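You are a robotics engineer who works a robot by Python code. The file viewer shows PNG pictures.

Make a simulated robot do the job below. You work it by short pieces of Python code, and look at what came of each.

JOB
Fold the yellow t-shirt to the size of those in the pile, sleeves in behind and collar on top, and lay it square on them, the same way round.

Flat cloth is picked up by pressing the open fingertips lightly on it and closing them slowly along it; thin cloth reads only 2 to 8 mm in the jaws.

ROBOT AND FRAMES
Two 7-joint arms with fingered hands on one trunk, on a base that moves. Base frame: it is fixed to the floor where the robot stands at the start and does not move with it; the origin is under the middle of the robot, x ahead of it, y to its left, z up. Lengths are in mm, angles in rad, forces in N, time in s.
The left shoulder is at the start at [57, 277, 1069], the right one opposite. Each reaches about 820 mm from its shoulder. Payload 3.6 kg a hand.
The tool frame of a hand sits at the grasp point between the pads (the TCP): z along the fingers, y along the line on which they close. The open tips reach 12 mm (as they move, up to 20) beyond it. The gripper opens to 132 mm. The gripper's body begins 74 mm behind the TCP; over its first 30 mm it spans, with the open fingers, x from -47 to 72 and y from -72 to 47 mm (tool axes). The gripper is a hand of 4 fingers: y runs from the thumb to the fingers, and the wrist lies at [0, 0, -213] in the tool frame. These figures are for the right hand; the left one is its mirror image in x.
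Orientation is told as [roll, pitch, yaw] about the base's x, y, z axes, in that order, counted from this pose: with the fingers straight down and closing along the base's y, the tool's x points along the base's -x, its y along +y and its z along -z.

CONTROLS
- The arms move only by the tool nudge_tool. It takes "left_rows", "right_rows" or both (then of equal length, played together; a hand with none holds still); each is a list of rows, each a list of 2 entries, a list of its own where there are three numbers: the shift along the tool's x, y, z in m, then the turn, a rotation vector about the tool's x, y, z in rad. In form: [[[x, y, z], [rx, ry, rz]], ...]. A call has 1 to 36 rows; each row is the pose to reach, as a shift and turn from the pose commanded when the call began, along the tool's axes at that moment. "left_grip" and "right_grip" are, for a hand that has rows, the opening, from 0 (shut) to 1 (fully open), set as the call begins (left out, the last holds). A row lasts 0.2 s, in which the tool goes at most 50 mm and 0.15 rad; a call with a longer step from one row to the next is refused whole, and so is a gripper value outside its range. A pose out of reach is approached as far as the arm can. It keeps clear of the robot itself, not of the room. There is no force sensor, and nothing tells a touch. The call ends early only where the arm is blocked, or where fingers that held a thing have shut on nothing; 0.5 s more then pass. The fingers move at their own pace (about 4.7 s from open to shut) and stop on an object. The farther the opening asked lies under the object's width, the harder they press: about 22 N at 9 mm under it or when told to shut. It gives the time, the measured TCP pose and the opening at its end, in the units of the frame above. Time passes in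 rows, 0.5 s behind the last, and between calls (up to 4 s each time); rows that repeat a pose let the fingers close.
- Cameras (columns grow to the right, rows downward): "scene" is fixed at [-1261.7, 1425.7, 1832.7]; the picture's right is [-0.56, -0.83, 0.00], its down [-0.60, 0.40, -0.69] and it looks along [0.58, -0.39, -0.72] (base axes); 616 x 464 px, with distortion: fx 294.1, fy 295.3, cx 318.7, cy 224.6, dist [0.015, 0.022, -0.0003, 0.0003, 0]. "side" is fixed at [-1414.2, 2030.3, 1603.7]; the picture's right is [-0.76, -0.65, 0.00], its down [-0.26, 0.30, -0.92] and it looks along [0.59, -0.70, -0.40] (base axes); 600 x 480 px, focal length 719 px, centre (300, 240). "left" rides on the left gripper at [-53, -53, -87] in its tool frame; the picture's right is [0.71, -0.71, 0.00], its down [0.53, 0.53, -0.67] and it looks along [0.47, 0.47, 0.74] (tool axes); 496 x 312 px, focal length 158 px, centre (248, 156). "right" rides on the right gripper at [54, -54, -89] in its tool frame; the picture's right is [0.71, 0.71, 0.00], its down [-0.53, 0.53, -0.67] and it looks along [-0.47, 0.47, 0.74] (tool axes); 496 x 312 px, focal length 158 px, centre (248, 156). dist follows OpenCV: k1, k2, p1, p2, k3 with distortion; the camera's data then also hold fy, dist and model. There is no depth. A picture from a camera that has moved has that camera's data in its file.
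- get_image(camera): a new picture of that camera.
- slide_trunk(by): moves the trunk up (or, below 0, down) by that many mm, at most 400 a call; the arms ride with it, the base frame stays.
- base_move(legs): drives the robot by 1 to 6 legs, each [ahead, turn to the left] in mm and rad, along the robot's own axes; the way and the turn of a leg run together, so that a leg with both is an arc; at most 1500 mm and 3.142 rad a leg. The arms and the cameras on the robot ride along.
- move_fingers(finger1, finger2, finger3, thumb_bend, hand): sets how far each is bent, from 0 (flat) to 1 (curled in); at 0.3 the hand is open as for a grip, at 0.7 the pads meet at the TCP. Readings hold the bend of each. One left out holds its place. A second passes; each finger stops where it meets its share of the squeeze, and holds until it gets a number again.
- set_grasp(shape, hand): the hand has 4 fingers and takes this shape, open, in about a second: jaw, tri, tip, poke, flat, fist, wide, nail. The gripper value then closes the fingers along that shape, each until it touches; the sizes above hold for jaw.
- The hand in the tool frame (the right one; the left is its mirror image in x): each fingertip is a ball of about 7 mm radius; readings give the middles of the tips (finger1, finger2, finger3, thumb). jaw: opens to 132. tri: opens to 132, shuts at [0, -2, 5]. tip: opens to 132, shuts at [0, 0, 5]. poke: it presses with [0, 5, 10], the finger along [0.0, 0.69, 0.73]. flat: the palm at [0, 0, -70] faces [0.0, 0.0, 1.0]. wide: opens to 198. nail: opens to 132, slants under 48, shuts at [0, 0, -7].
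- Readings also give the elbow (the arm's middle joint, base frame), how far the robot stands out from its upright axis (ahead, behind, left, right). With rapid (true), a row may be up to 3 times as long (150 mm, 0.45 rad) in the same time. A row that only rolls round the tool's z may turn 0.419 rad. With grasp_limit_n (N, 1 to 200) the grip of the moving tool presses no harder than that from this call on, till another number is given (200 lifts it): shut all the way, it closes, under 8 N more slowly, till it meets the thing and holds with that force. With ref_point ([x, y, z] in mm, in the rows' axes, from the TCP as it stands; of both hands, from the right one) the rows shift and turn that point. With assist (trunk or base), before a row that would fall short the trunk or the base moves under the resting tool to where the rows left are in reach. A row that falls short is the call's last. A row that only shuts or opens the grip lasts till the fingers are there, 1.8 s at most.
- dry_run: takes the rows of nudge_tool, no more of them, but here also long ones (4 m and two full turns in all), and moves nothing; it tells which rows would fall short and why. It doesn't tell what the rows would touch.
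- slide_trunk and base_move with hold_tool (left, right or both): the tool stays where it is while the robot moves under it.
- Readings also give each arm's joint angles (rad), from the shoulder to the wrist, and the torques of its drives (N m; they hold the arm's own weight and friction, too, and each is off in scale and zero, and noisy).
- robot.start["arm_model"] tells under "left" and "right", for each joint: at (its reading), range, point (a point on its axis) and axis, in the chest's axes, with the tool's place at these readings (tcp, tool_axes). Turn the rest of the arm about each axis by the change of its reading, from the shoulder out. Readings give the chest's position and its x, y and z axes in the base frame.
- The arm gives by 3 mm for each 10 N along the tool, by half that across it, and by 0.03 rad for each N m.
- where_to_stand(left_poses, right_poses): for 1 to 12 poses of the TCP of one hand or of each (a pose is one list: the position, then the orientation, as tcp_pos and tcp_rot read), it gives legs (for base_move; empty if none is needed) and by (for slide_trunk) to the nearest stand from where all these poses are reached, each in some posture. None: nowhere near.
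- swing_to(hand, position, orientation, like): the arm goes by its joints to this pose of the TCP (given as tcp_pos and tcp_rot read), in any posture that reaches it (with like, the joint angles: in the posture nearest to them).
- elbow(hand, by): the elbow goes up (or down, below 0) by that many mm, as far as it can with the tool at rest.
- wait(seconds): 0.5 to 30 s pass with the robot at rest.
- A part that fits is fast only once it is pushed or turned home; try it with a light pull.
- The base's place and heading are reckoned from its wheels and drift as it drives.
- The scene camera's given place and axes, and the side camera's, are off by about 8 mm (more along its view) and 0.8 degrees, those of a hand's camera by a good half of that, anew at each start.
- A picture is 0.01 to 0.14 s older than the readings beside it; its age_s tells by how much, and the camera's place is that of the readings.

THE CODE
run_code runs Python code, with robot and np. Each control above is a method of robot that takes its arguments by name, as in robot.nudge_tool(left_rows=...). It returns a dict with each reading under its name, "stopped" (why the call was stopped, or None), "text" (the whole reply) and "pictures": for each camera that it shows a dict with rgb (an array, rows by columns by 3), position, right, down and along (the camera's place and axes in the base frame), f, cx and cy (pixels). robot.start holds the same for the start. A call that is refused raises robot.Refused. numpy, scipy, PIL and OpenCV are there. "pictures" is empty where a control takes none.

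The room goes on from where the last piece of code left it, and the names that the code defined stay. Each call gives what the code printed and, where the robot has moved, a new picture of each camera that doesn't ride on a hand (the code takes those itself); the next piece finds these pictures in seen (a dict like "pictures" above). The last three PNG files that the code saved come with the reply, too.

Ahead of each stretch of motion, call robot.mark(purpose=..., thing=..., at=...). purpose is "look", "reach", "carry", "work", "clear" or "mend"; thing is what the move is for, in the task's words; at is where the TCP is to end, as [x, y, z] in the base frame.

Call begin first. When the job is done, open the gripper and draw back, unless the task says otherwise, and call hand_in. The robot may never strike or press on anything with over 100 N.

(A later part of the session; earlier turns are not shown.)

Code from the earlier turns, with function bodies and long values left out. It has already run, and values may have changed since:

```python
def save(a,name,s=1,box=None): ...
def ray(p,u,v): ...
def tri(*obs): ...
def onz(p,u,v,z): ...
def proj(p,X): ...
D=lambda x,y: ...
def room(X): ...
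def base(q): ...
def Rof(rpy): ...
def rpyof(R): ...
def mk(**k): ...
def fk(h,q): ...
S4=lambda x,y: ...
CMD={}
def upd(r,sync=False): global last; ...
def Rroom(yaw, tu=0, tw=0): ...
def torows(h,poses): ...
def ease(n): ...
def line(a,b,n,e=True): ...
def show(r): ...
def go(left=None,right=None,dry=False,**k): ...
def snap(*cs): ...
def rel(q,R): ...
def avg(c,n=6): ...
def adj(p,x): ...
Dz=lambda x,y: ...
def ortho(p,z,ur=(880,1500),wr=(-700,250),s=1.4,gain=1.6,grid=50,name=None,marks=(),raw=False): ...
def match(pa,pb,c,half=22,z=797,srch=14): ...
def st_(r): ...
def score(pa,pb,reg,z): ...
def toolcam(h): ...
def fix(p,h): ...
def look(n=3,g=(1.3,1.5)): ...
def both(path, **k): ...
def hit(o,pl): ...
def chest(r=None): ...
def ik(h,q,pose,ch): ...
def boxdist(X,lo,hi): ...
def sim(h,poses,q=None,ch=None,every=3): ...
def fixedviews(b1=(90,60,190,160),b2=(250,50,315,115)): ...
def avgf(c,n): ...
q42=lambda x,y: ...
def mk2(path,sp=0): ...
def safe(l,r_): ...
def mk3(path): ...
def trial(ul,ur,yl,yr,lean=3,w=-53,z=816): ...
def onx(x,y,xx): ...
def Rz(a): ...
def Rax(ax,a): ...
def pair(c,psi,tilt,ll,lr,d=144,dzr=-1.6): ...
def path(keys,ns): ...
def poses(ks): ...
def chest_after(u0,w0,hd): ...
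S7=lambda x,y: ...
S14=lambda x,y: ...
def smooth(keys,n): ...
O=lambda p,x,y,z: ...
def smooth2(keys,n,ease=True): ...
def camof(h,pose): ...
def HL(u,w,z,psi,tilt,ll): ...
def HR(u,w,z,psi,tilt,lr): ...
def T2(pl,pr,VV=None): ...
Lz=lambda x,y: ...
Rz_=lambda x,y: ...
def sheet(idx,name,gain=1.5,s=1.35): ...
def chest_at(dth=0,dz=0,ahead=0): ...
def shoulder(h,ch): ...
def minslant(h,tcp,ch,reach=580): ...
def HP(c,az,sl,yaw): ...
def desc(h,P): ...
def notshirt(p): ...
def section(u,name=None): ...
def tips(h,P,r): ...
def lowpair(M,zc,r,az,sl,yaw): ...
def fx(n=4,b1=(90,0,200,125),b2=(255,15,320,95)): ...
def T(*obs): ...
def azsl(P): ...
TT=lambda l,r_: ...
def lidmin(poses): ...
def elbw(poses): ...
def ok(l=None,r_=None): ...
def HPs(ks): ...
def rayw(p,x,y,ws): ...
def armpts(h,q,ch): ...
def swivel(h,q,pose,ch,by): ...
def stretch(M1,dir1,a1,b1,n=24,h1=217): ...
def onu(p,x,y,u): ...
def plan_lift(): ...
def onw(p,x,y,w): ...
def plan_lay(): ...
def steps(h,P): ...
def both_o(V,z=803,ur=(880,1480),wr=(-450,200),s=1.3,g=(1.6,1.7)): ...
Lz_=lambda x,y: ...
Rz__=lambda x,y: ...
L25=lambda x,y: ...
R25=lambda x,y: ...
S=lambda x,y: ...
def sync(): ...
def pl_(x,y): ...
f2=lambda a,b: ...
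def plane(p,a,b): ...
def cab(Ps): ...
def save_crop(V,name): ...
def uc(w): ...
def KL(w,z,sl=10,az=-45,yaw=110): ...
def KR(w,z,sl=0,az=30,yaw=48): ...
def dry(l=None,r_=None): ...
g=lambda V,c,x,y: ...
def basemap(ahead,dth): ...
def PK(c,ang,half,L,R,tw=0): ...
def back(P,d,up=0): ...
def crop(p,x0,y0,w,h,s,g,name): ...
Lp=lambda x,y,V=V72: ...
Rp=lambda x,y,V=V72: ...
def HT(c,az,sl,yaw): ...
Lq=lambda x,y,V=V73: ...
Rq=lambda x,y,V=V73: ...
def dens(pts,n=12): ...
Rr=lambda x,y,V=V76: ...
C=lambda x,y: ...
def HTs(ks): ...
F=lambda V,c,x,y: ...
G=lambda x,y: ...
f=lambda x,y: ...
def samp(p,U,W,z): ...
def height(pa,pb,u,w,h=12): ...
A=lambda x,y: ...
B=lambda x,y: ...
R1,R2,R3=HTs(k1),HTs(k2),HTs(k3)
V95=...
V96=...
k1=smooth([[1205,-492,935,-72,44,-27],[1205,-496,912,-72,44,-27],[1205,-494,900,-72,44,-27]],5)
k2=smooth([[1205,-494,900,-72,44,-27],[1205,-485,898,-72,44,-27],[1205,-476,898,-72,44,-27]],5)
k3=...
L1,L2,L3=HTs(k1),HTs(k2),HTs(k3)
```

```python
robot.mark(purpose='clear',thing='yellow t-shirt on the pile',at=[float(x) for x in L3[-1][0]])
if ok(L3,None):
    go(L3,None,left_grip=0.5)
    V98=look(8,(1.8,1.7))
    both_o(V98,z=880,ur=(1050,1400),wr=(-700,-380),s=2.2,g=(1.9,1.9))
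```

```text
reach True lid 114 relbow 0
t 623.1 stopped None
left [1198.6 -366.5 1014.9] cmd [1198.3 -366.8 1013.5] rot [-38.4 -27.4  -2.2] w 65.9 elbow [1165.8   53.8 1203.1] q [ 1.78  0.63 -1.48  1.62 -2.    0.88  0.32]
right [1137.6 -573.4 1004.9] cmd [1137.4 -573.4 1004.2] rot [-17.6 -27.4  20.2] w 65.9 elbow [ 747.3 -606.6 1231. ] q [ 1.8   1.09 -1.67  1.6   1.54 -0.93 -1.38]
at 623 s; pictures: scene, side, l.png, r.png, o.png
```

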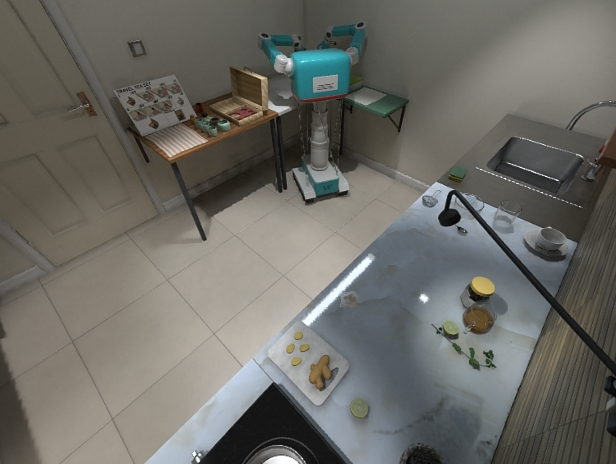

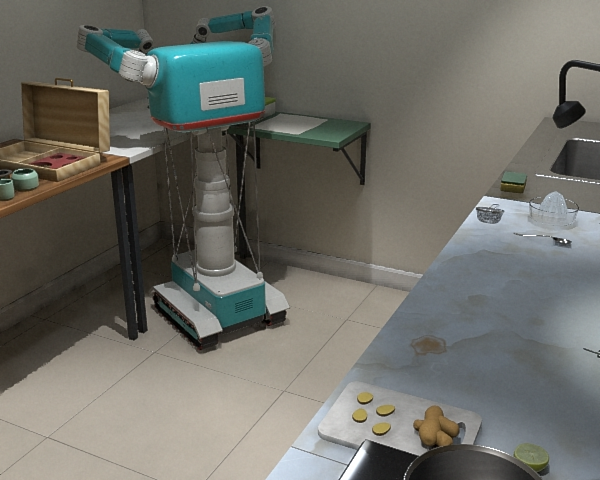

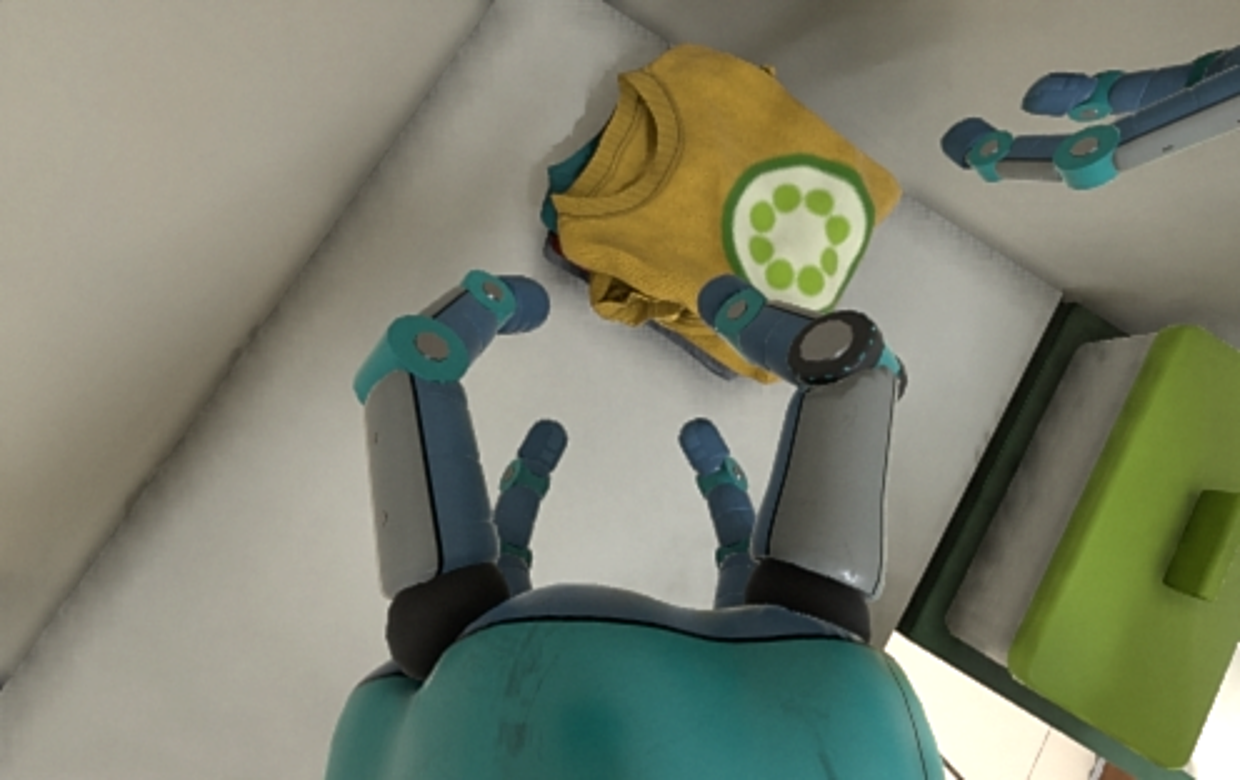

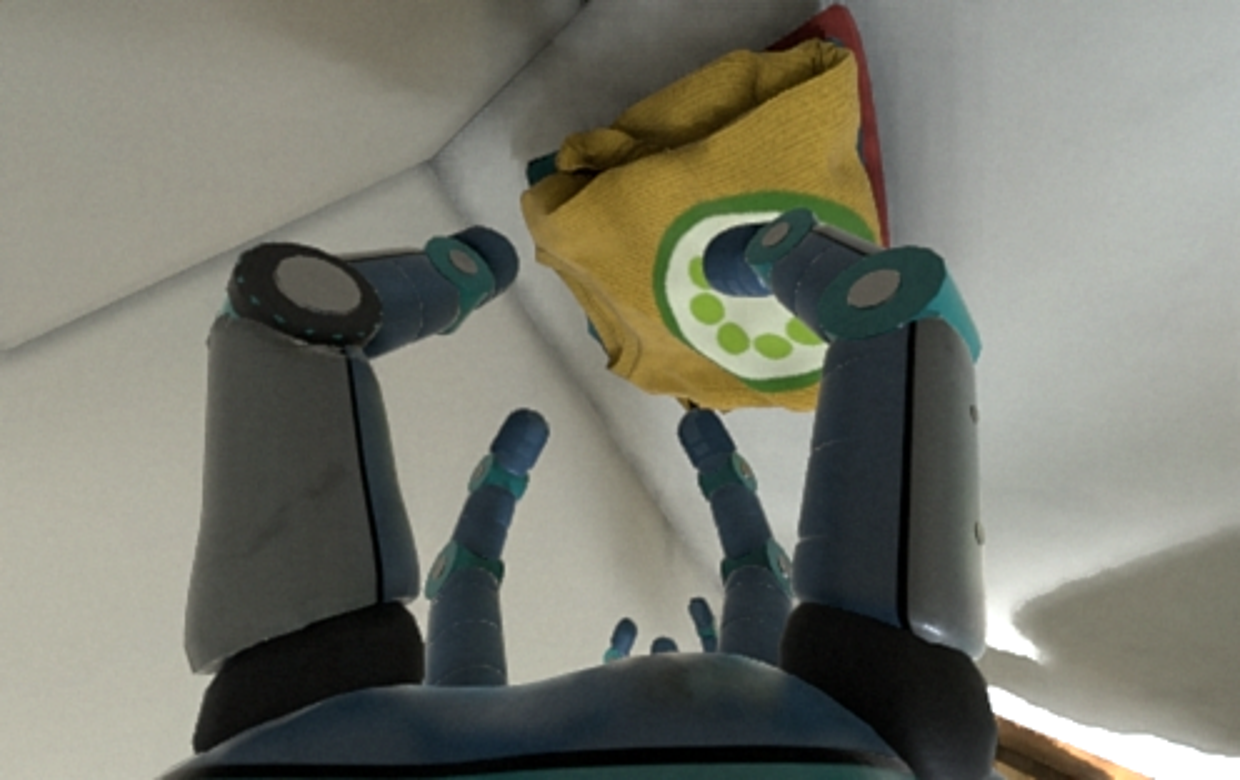

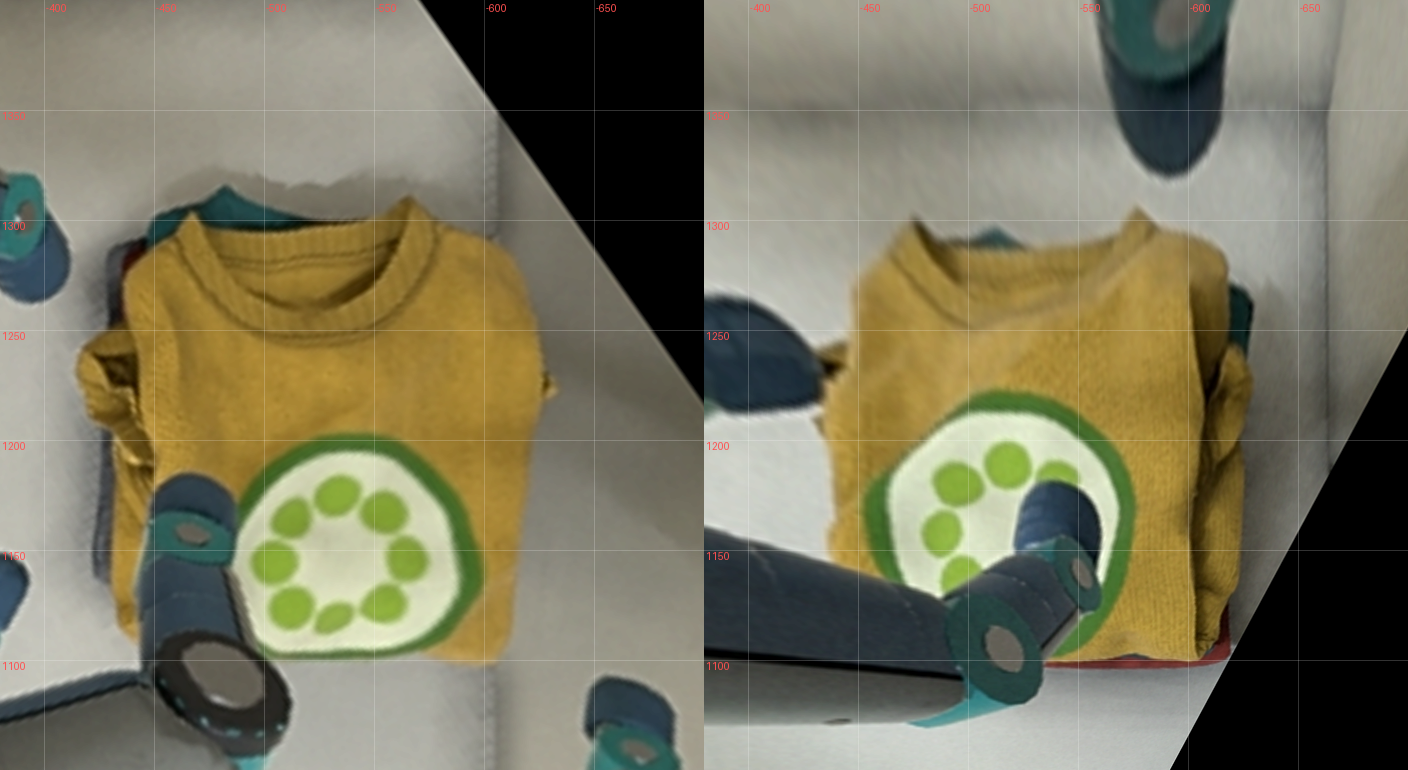

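```python
crop(V98['left'],210,10,160,150,7,2.3,'l.png')
print('hem far',T(F(V98,'left',592,275),F(V98,'right',677,398)),T(F(V98,'left',592,305),F(V98,'right',690,408)))
for z in (850,865,880,895):print(z,[room(onz(*F(V98,'left',*p),z)).round()[:2].tolist() for p in [(592,275),(592,305),(612,322),(640,326),(668,315),(700,345),(765,382)]])
print('Lneck',T(F(V98,'left',551,197),F(V98,'right',608,368)),'Rneck',T(F(V98,'left',619,74),F(V98,'right',534,258)),'Lsh',T(F(V98,'left',562,252),F(V98,'right',650,393)),'Rsh',T(F(V98,'left',685,44),F(V98,'right',522,192)))
```

```text
hem far (array([1254., -437.,  872.]), [1.1, 1.1]) (array([1246., -422.,  868.]), [2.0, 2.0])
850 [[1259.0, -445.0], [1247.0, -425.0], [1228.0, -422.0], [1209.0, -431.0], [1196.0, -449.0], [1164.0, -442.0], [1107.0, -444.0]]
865 [[1256.0, -440.0], [1245.0, -422.0], [1227.0, -419.0], [1209.0, -427.0], [1196.0, -444.0], [1166.0, -438.0], [1112.0, -440.0]]
880 [[1253.0, -436.0], [1243.0, -418.0], [1225.0, -416.0], [1208.0, -423.0], [1196.0, -440.0], [1168.0, -433.0], [1117.0, -435.0]]
895 [[1250.0, -431.0], [1240.0, -415.0], [1224.0, -412.0], [1208.0, -419.0], [1196.0, -435.0], [1170.0, -429.0], [1122.0, -431.0]]
Lneck (array([1308., -470.,  872.]), [1.1, 1.1]) Rneck (array([1318., -577.,  870.]), [1.7, 1.7]) Lsh (array([1280., -441.,  870.]), [0.5, 0.5]) Rsh (array([1287., -619.,  874.]), [0.5, 0.5])
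at 623 s; pictures: l.png
```

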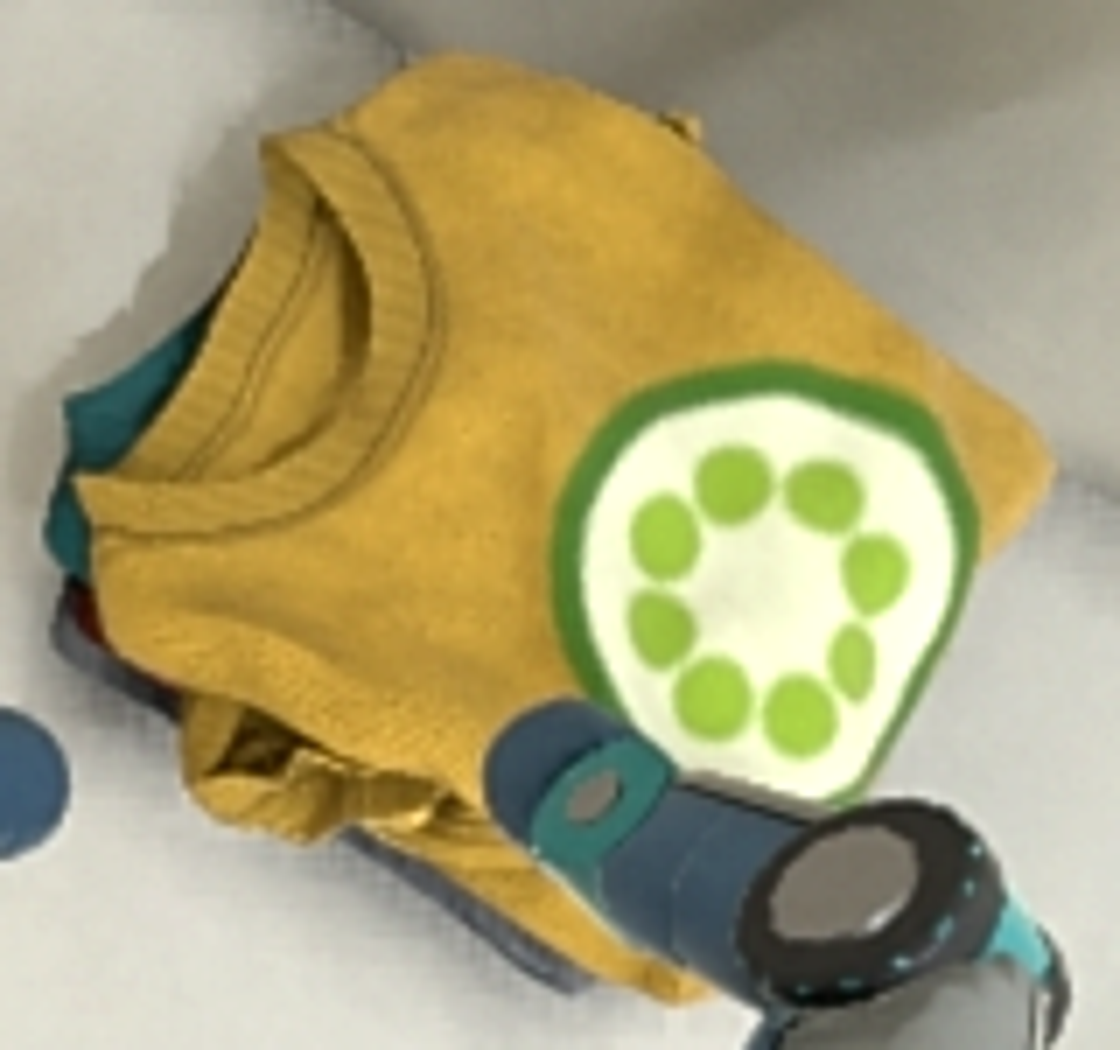

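```python
k1=smooth([[1200,-370,1010,-62,46,-12],[1216,-372,930,-70,49,-24],[1227,-398,869,-76,52,-31]],12)
k2=smooth([[1227,-398,869,-76,52,-31],[1229,-425,866,-76,52,-31],[1231,-450,866,-76,52,-31]],8)
L1,L2=HTs(k1),HTs(k2)
print(steps('left',L1+L2));desc('left',L2[-1])
robot.mark(purpose='work',thing='left corner of the hem of the yellow t-shirt, tucked in',at=[float(x) for x in L2[-1][0]])
if ok(L1+L2,None):
    go(L1+L2,None,left_grip=0.07)
    V99=look(4,(1.8,1.7))
```

```text
(np.float64(18.9), np.float64(0.046))
left z [ 0.19 -0.76 -0.62] cam [1225. -424.  983.] wrist [1189. -283. 1000.] tips30 [[1255.0, -458.0, 883.0], [1248.0, -432.0, 849.0], [1207.0, -442.0, 849.0], [1214.0, -468.0, 883.0]]
reach True lid 113 relbow 0
t 627.7 stopped None
left [1230.6 -445.6  870.9] cmd [1230.  -446.2  869.1] rot [-42.2 -34.  -17.4] w 9.8 elbow [1142.   -16.5 1106.9] q [ 1.58  0.32 -1.7   1.06 -1.85  0.32 -0.22]
right [1137.6 -573.3 1005.1] cmd [1137.4 -573.4 1004.2] rot [-17.6 -27.4  20.1] w 65.9 elbow [ 747.5 -605.4 1234. ] q [ 1.82  1.09 -1.69  1.6   1.56 -0.92 -1.38]
at 628 s; pictures: scene, side, l.png, r.png
```

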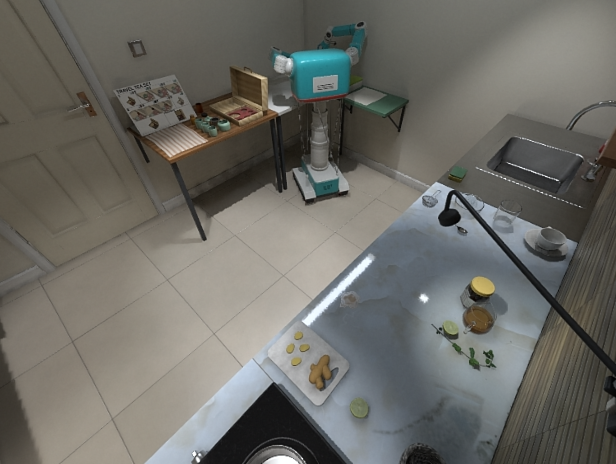

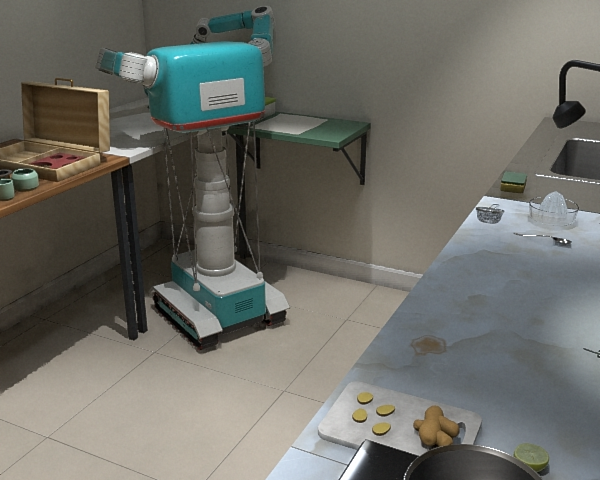

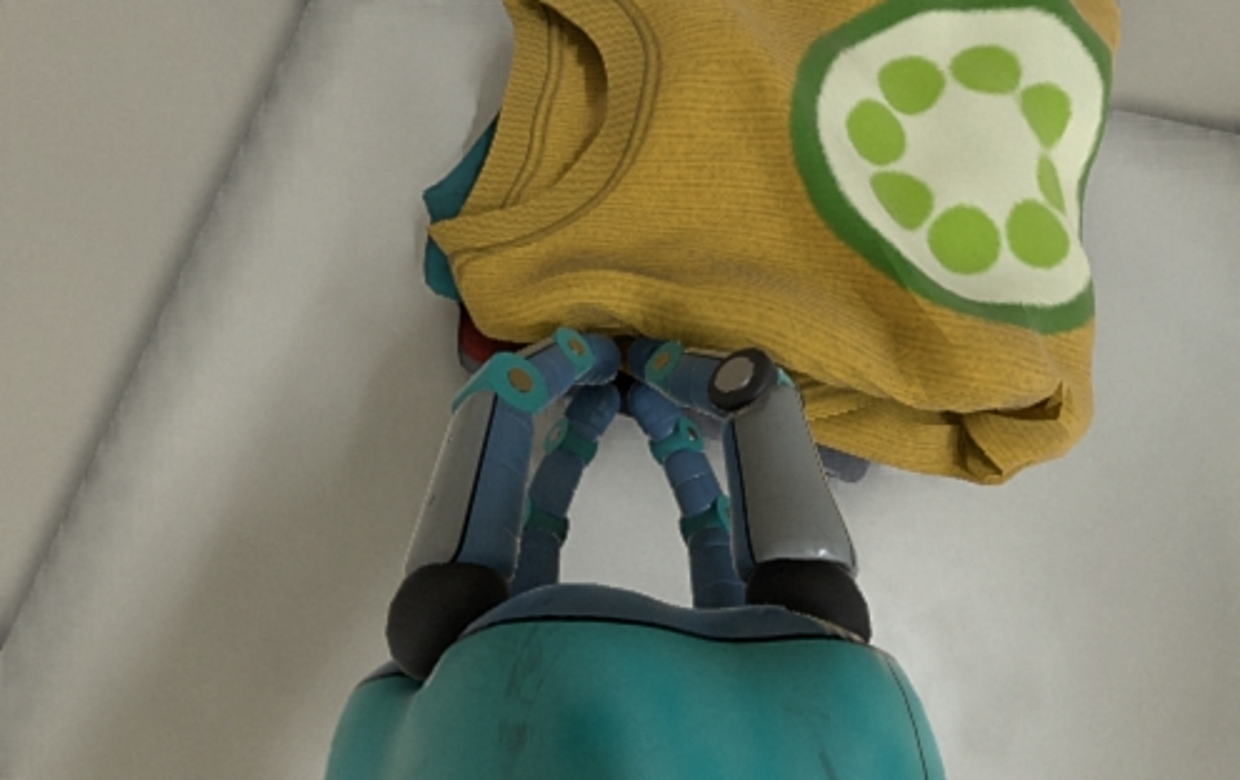

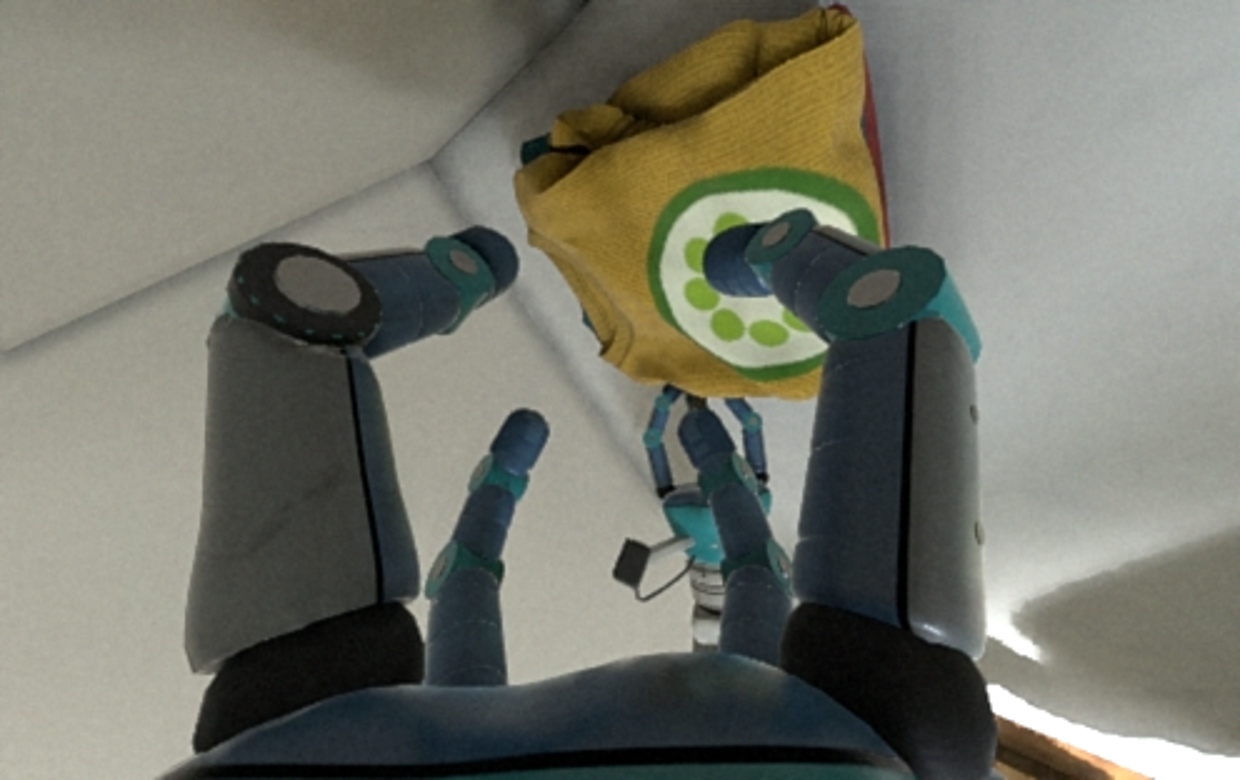

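```python
k1=smooth([[1231,-450,866,-76,52,-31],[1226,-420,874,-76,52,-31],[1220,-390,900,-73,50,-28]],6)
k2=smooth([[1220,-390,900,-73,50,-28],[1208,-372,965,-67,48,-19],[1200,-370,1010,-62,46,-12]],9)
L1,L2=HTs(k1),HTs(k2)
robot.mark(purpose='clear',thing='yellow t-shirt on the pile',at=[float(x) for x in L2[-1][0]])
if ok(L1+L2,None):
    go(L1,None)
    V100=look(4,(1.8,1.7))
    go(L2,None,left_grip=0.5)
    V101=look(8,(1.8,1.7))
    both_o(V101,z=865,ur=(1050,1400),wr=(-700,-380),s=2.2,g=(1.9,1.9))
```

```text
reach True lid 113 relbow 0
t 629.5 stopped None
left [1219.9 -385.8  903.8] cmd [1218.9 -386.3  903.2] rot [-40.3 -32.9 -15.5] w 9.8 elbow [1172.2   46.  1133. ] q [ 1.59  0.55 -1.61  1.46 -2.16  0.51  0.1 ]
right [1137.7 -573.3 1005. ] cmd [1137.4 -573.4 1004.2] rot [-17.6 -27.4  20.1] w 65.9 elbow [ 747.5 -605.4 1234. ] q [ 1.82  1.09 -1.69  1.6   1.56 -0.92 -1.38]
t 631.6 stopped None
left [1198.7 -366.9 1014.6] cmd [1198.3 -366.8 1013.5] rot [-38.3 -27.6  -2.5] w 65.9 elbow [1165.4   51.8 1206.1] q [ 1.78  0.63 -1.49  1.62 -2.    0.87  0.33]
right [1137.7 -573.3 1005. ] cmd [1137.4 -573.4 1004.2] rot [-17.6 -27.4  20.2] w 65.9 elbow [ 747.6 -605.4 1236.1] q [ 1.81  1.09 -1.7   1.6   1.55 -0.91 -1.38]
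at 632 s; pictures: scene, side, l.png, r.png, o.png
```

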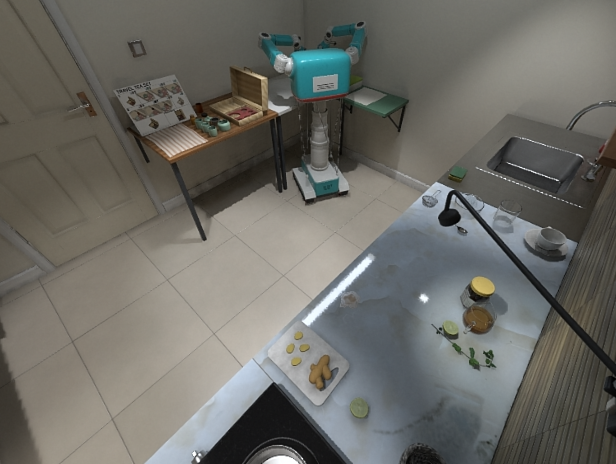

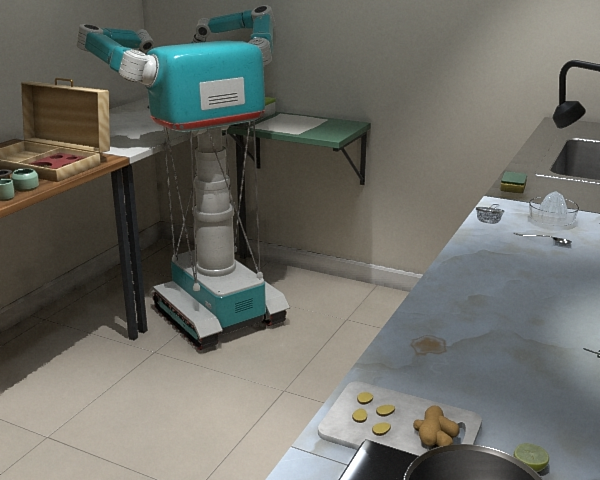

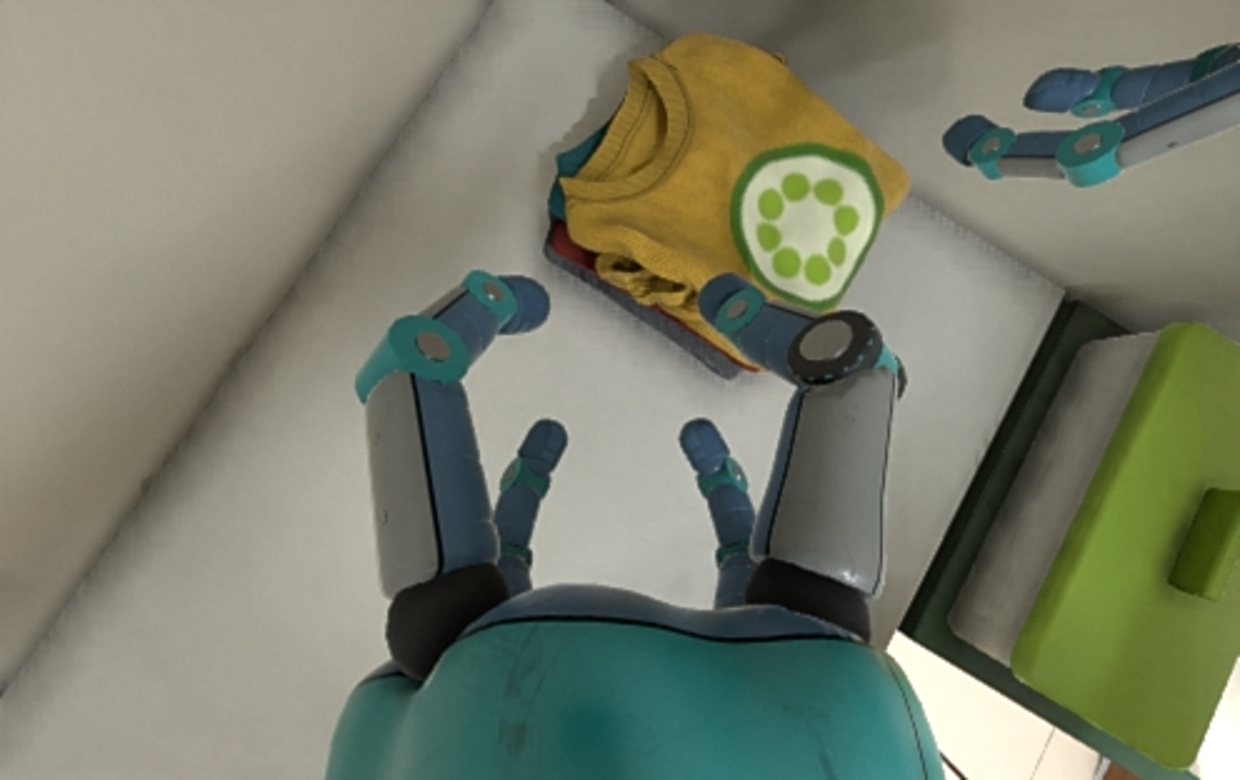

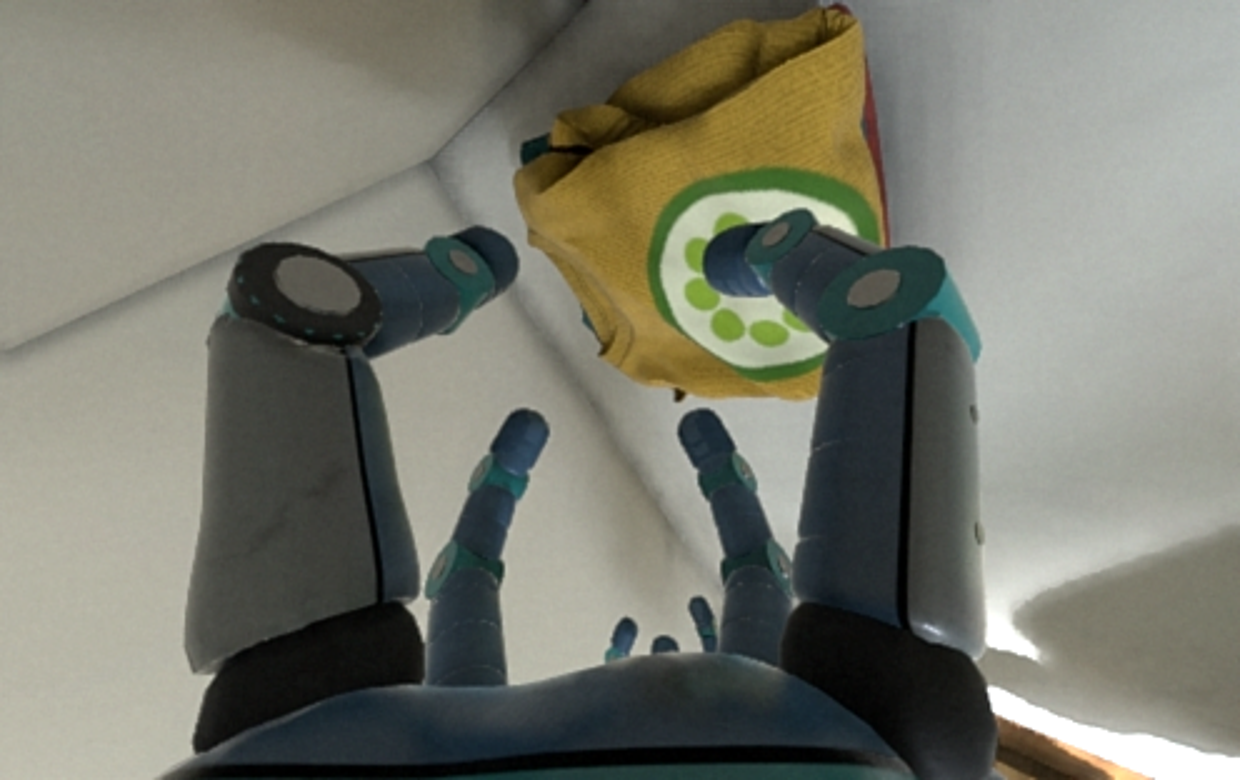

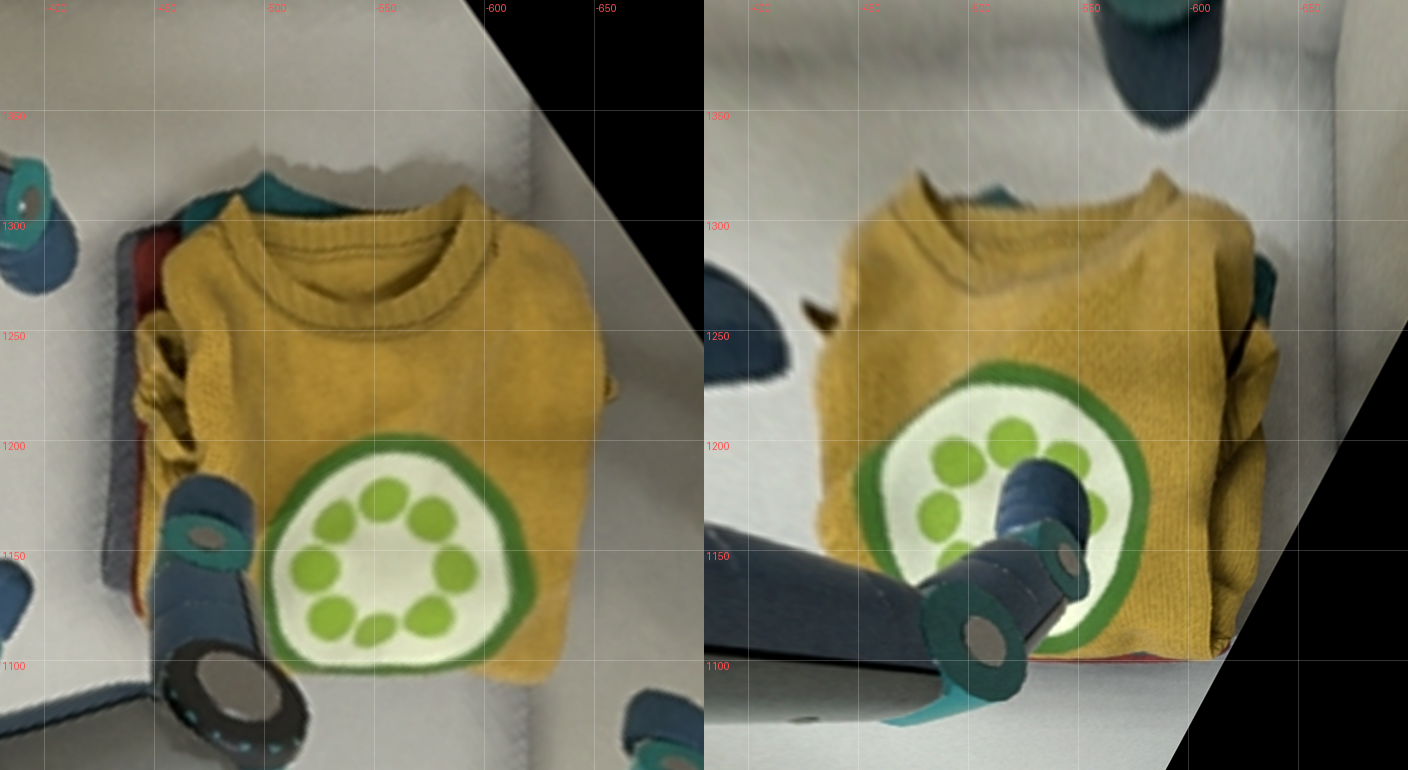

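```python
V=V101
l=lambda x,y,V=V101:F(V,'left',x,y);r_=lambda x,y,V=V101:F(V,'right',x,y)
print('Lneck',T(l(560,178),r_(599,355)),'Rneck',T(l(630,60),r_(528,242)),'Lsh',T(l(572,238),r_(645,384)),'Rsh',T(l(695,33),r_(515,178)),'Rcorner',T(l(910,185),r_(858,20)))
print('hemL',T(l(598,268),r_(677,400)),'hemR',T(l(785,60),r_(560,112)))
print('teal Lneck',room(onz(*l(557,157),855)).round(),'was',room(onz(*l(548,168,V98),855)).round(),'teal Lsh',room(onz(*l(549,207),850)).round(),'was',room(onz(*l(542,218,V98),850)).round())
print('teal Rsh',room(onz(*r_(522,146),850)).round(),'was',room(onz(*r_(528,163,V98),850)).round())
print('red L',room(onz(*l(549,232),833)).round(),room(onz(*l(757,372),833)).round(),'grey L',room(onz(*l(545,250),815)).round(),room(onz(*l(728,378),815)).round(),'red R',room(onz(*r_(838,5),833)).round())
for a,b in [((770,204),(700,294)),((768,237),(727,324)),((786,262),(768,333)),((795,187),(700,255))]:print('spot',T(l(*a),r_(*b)))
crop(V100['left'],150,0,346,200,4,2.2,'o.png')
```

```text
Lneck (array([1310., -485.,  872.]), [0.7, 0.7]) Rneck (array([1315., -589.,  870.]), [0.6, 0.6]) Lsh (array([1279., -452.,  872.]), [0.9, 0.9]) Rsh (array([1284., -627.,  876.]), [0.4, 0.4]) Rcorner (array([1098., -612.,  879.]), [0.5, 0.5])
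hemL (array([1251., -441.,  878.]), [2.5, 2.5]) hemR (array([1220., -639.,  884.]), [1.4, 1.4])
teal Lneck [1327. -505.  855.] was [1328. -494.  855.] teal Lsh [1314. -472.  850.] was [1313. -462.  850.]
teal Rsh [1293. -641.  850.] was [1296. -631.  850.]
red L [1309. -461.  833.] [1112. -452.  833.] grey L [1311. -453.  815.] [1125. -441.  815.] red R [1112. -618.  833.]
spot (array([1179., -535.,  894.]), [1.7, 1.7])
spot (array([1169., -515.,  894.]), [2.1, 2.1])
spot (array([1150., -507.,  893.]), [1.2, 1.2])
spot (array([1170., -556.,  893.]), [2.0, 2.0])
at 632 s; pictures: o.png
```

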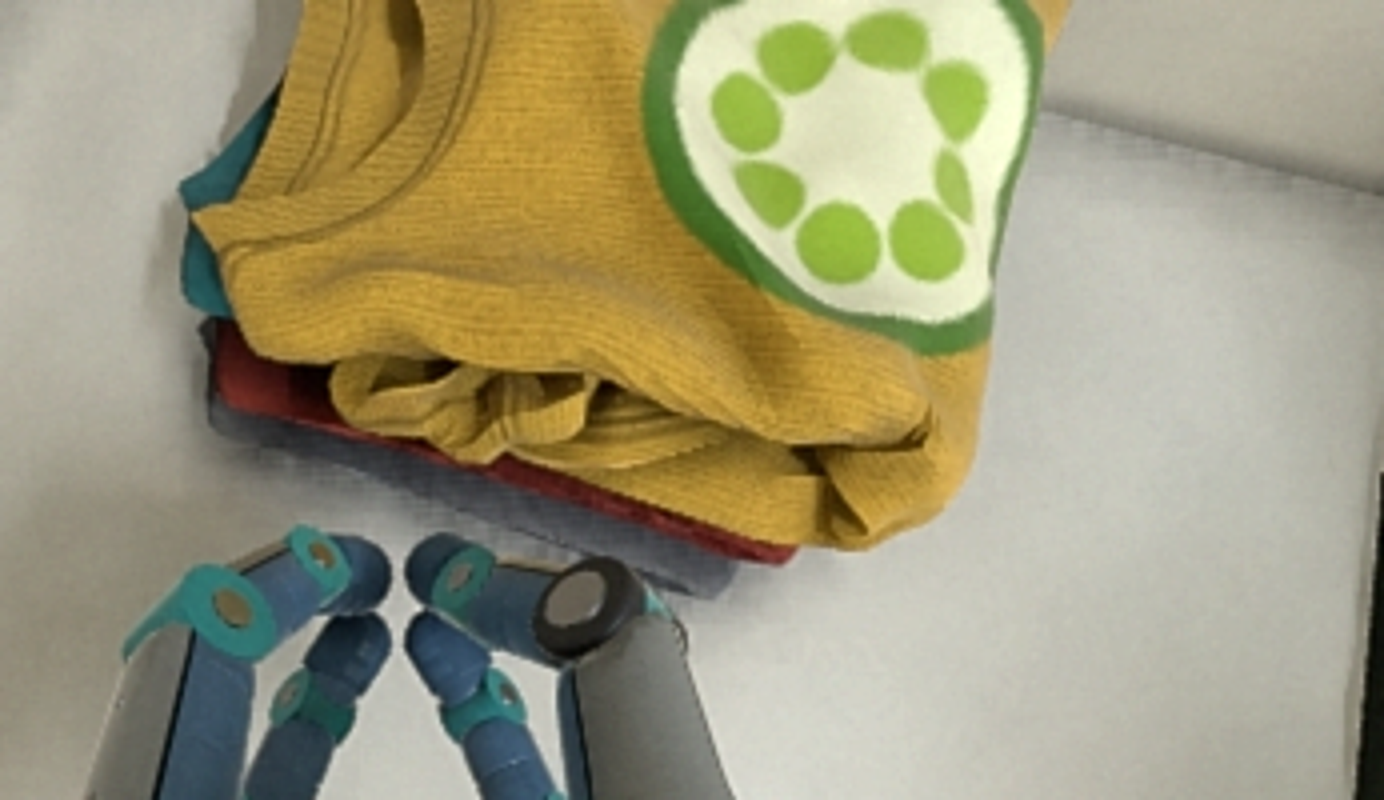

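```python
L=line(CMD['left'],HP([1175,-335,1065],-60,50,-10),12)
R=line(CMD['right'],HP([1100,-530,1075],-16,38,16),12)
print(steps('left',L),steps('right',R))
robot.mark(purpose='clear',thing='yellow t-shirt on the pile',at=[float(x) for x in R[-1][0]])
if ok(L,R):
    go(L,R,left_grip=1.0,right_grip=1.0)
    V102=look(8,(1.8,1.7))
    both_o(V102,z=875,ur=(1050,1400),wr=(-700,-380),s=2.2,g=(1.9,1.9))
```

```text
(np.float64(6.7), np.float64(0.008)) (np.float64(9.4), np.float64(0.011))
reach True lid 117 relbow -607
t 634.4 stopped None
left [1175.8 -334.5 1066.1] cmd [1175. -335. 1065.] rot [-42.6 -29.5   1.7] w 131.4 elbow [1164.9   87.  1236.9] q [ 1.86  0.76 -1.46  1.84 -2.06  0.95  0.5 ]
right [1099.8 -529.6 1076.1] cmd [1100. -530. 1075.] rot [-22.3 -31.4  22.4] w 130.7 elbow [ 707.3 -605.4 1267.9] q [ 1.96  1.21 -1.64  1.87  1.47 -1.01 -1.17]
at 634 s; pictures: scene, side, l.png, r.png, o.png
```

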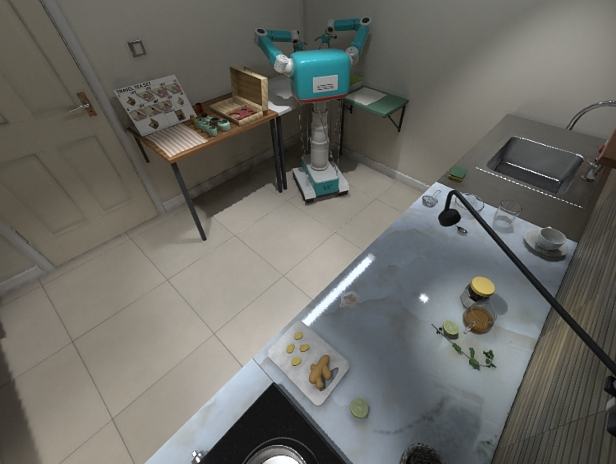

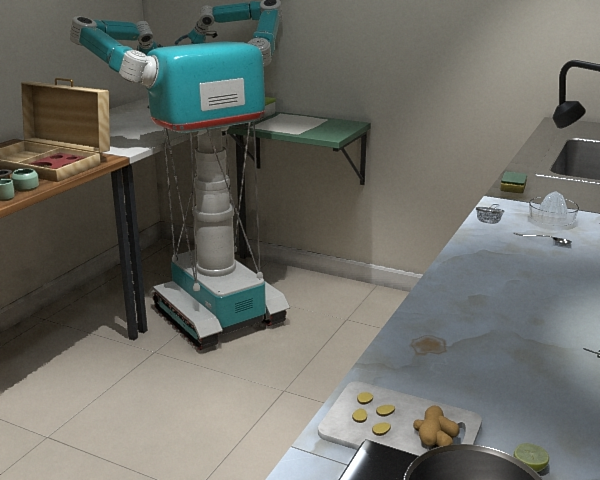

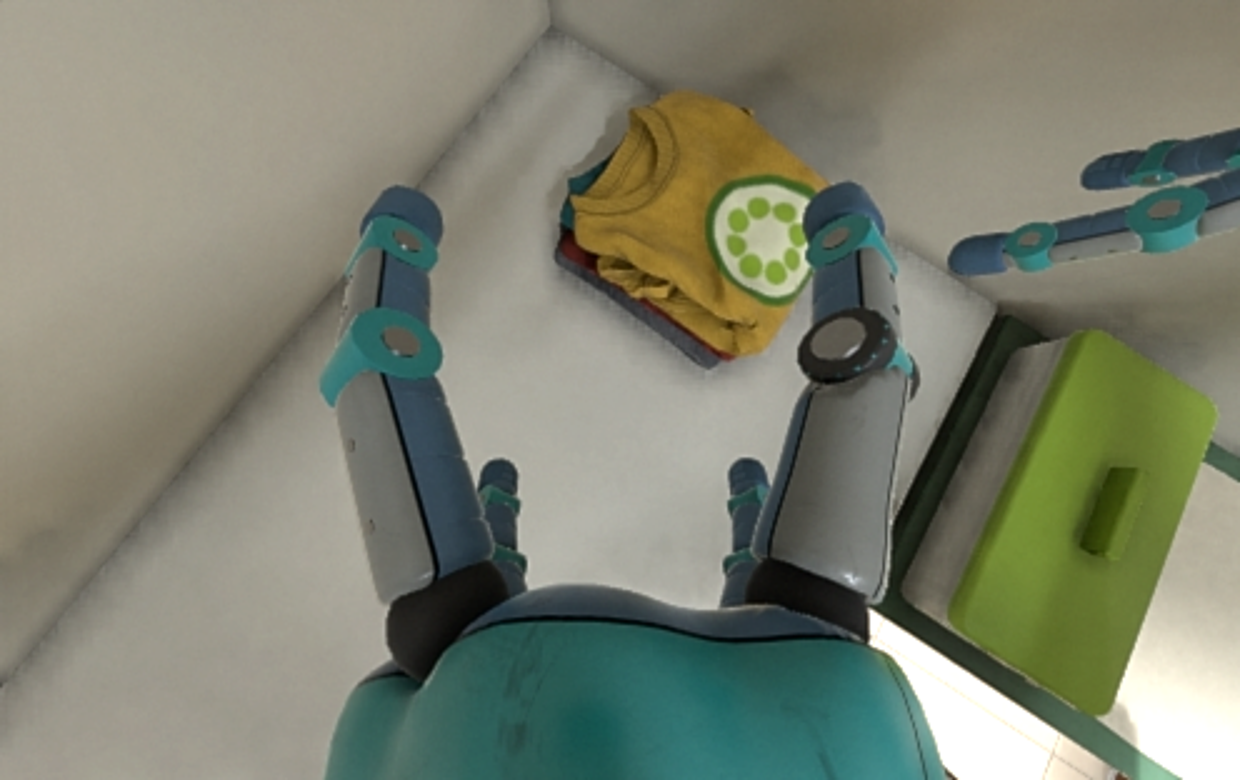

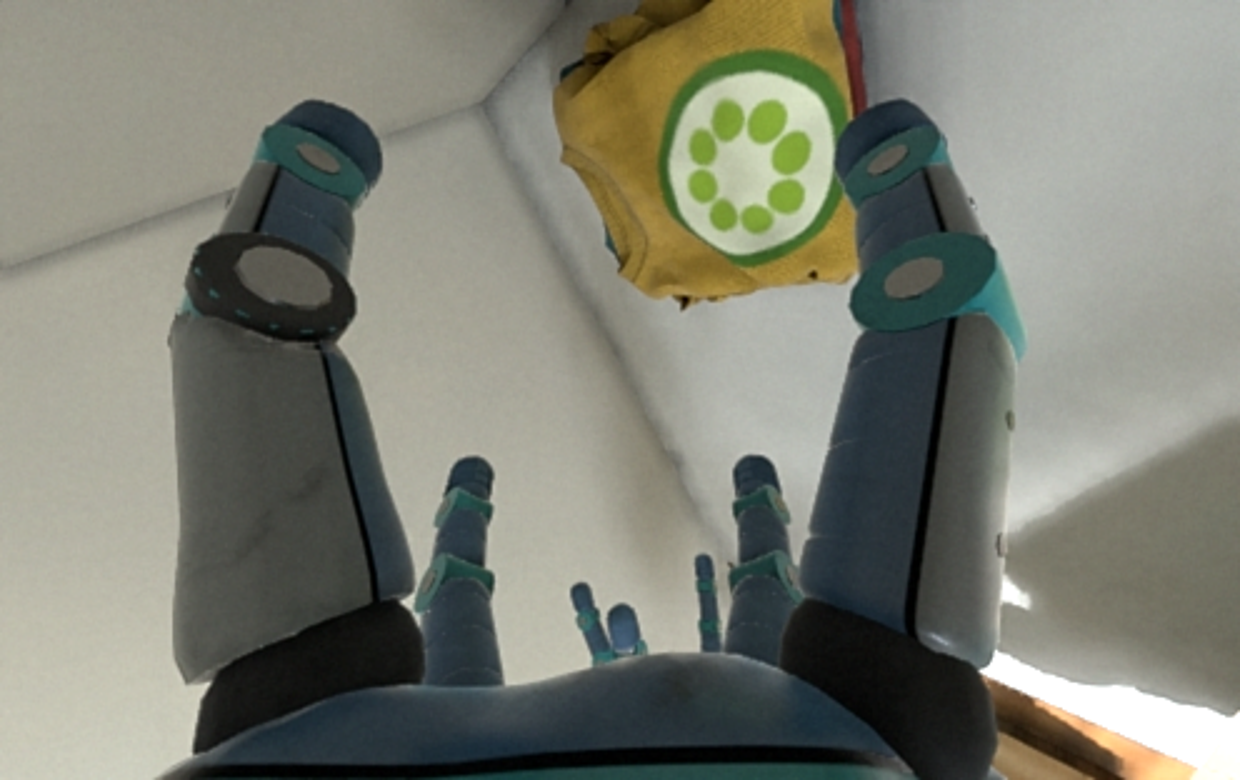

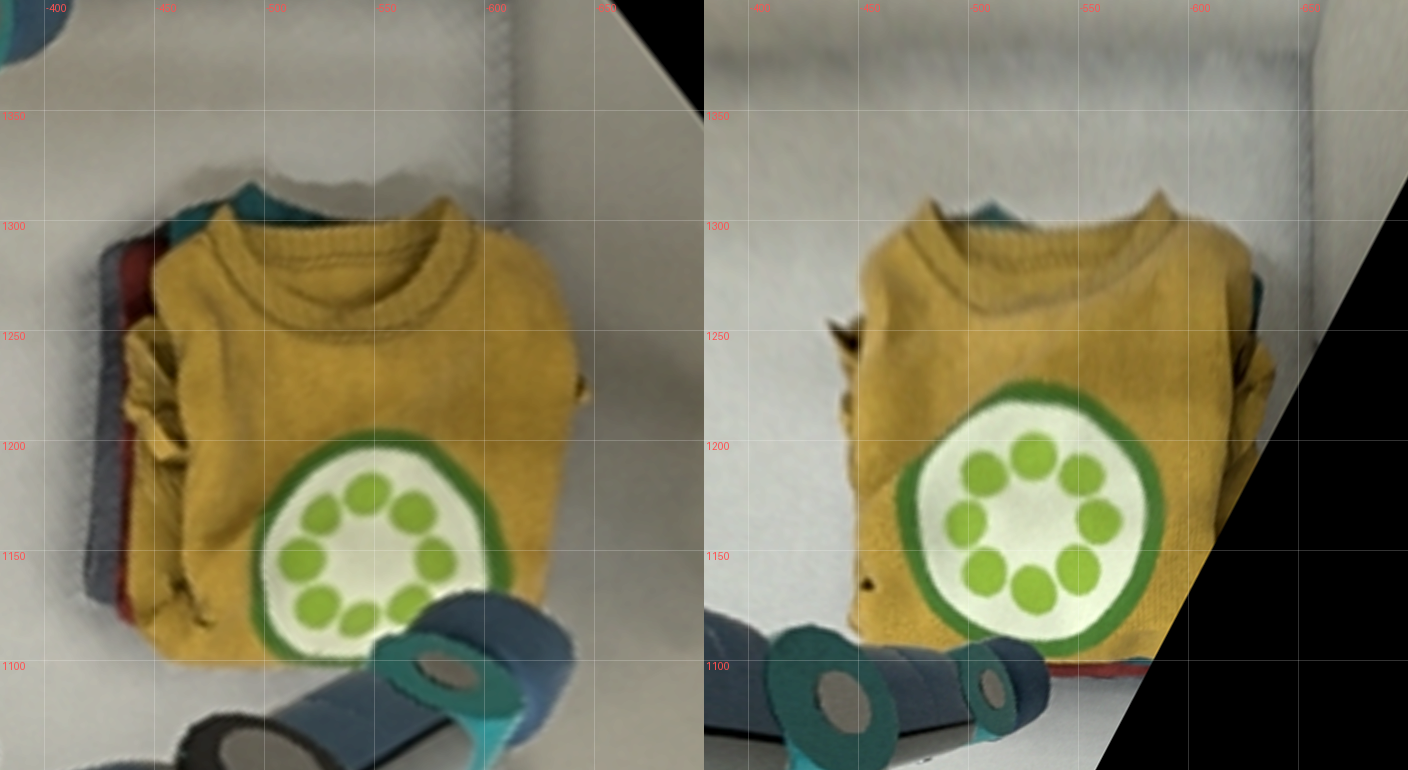

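Request:
hand_in()

```text
Handed in.
```

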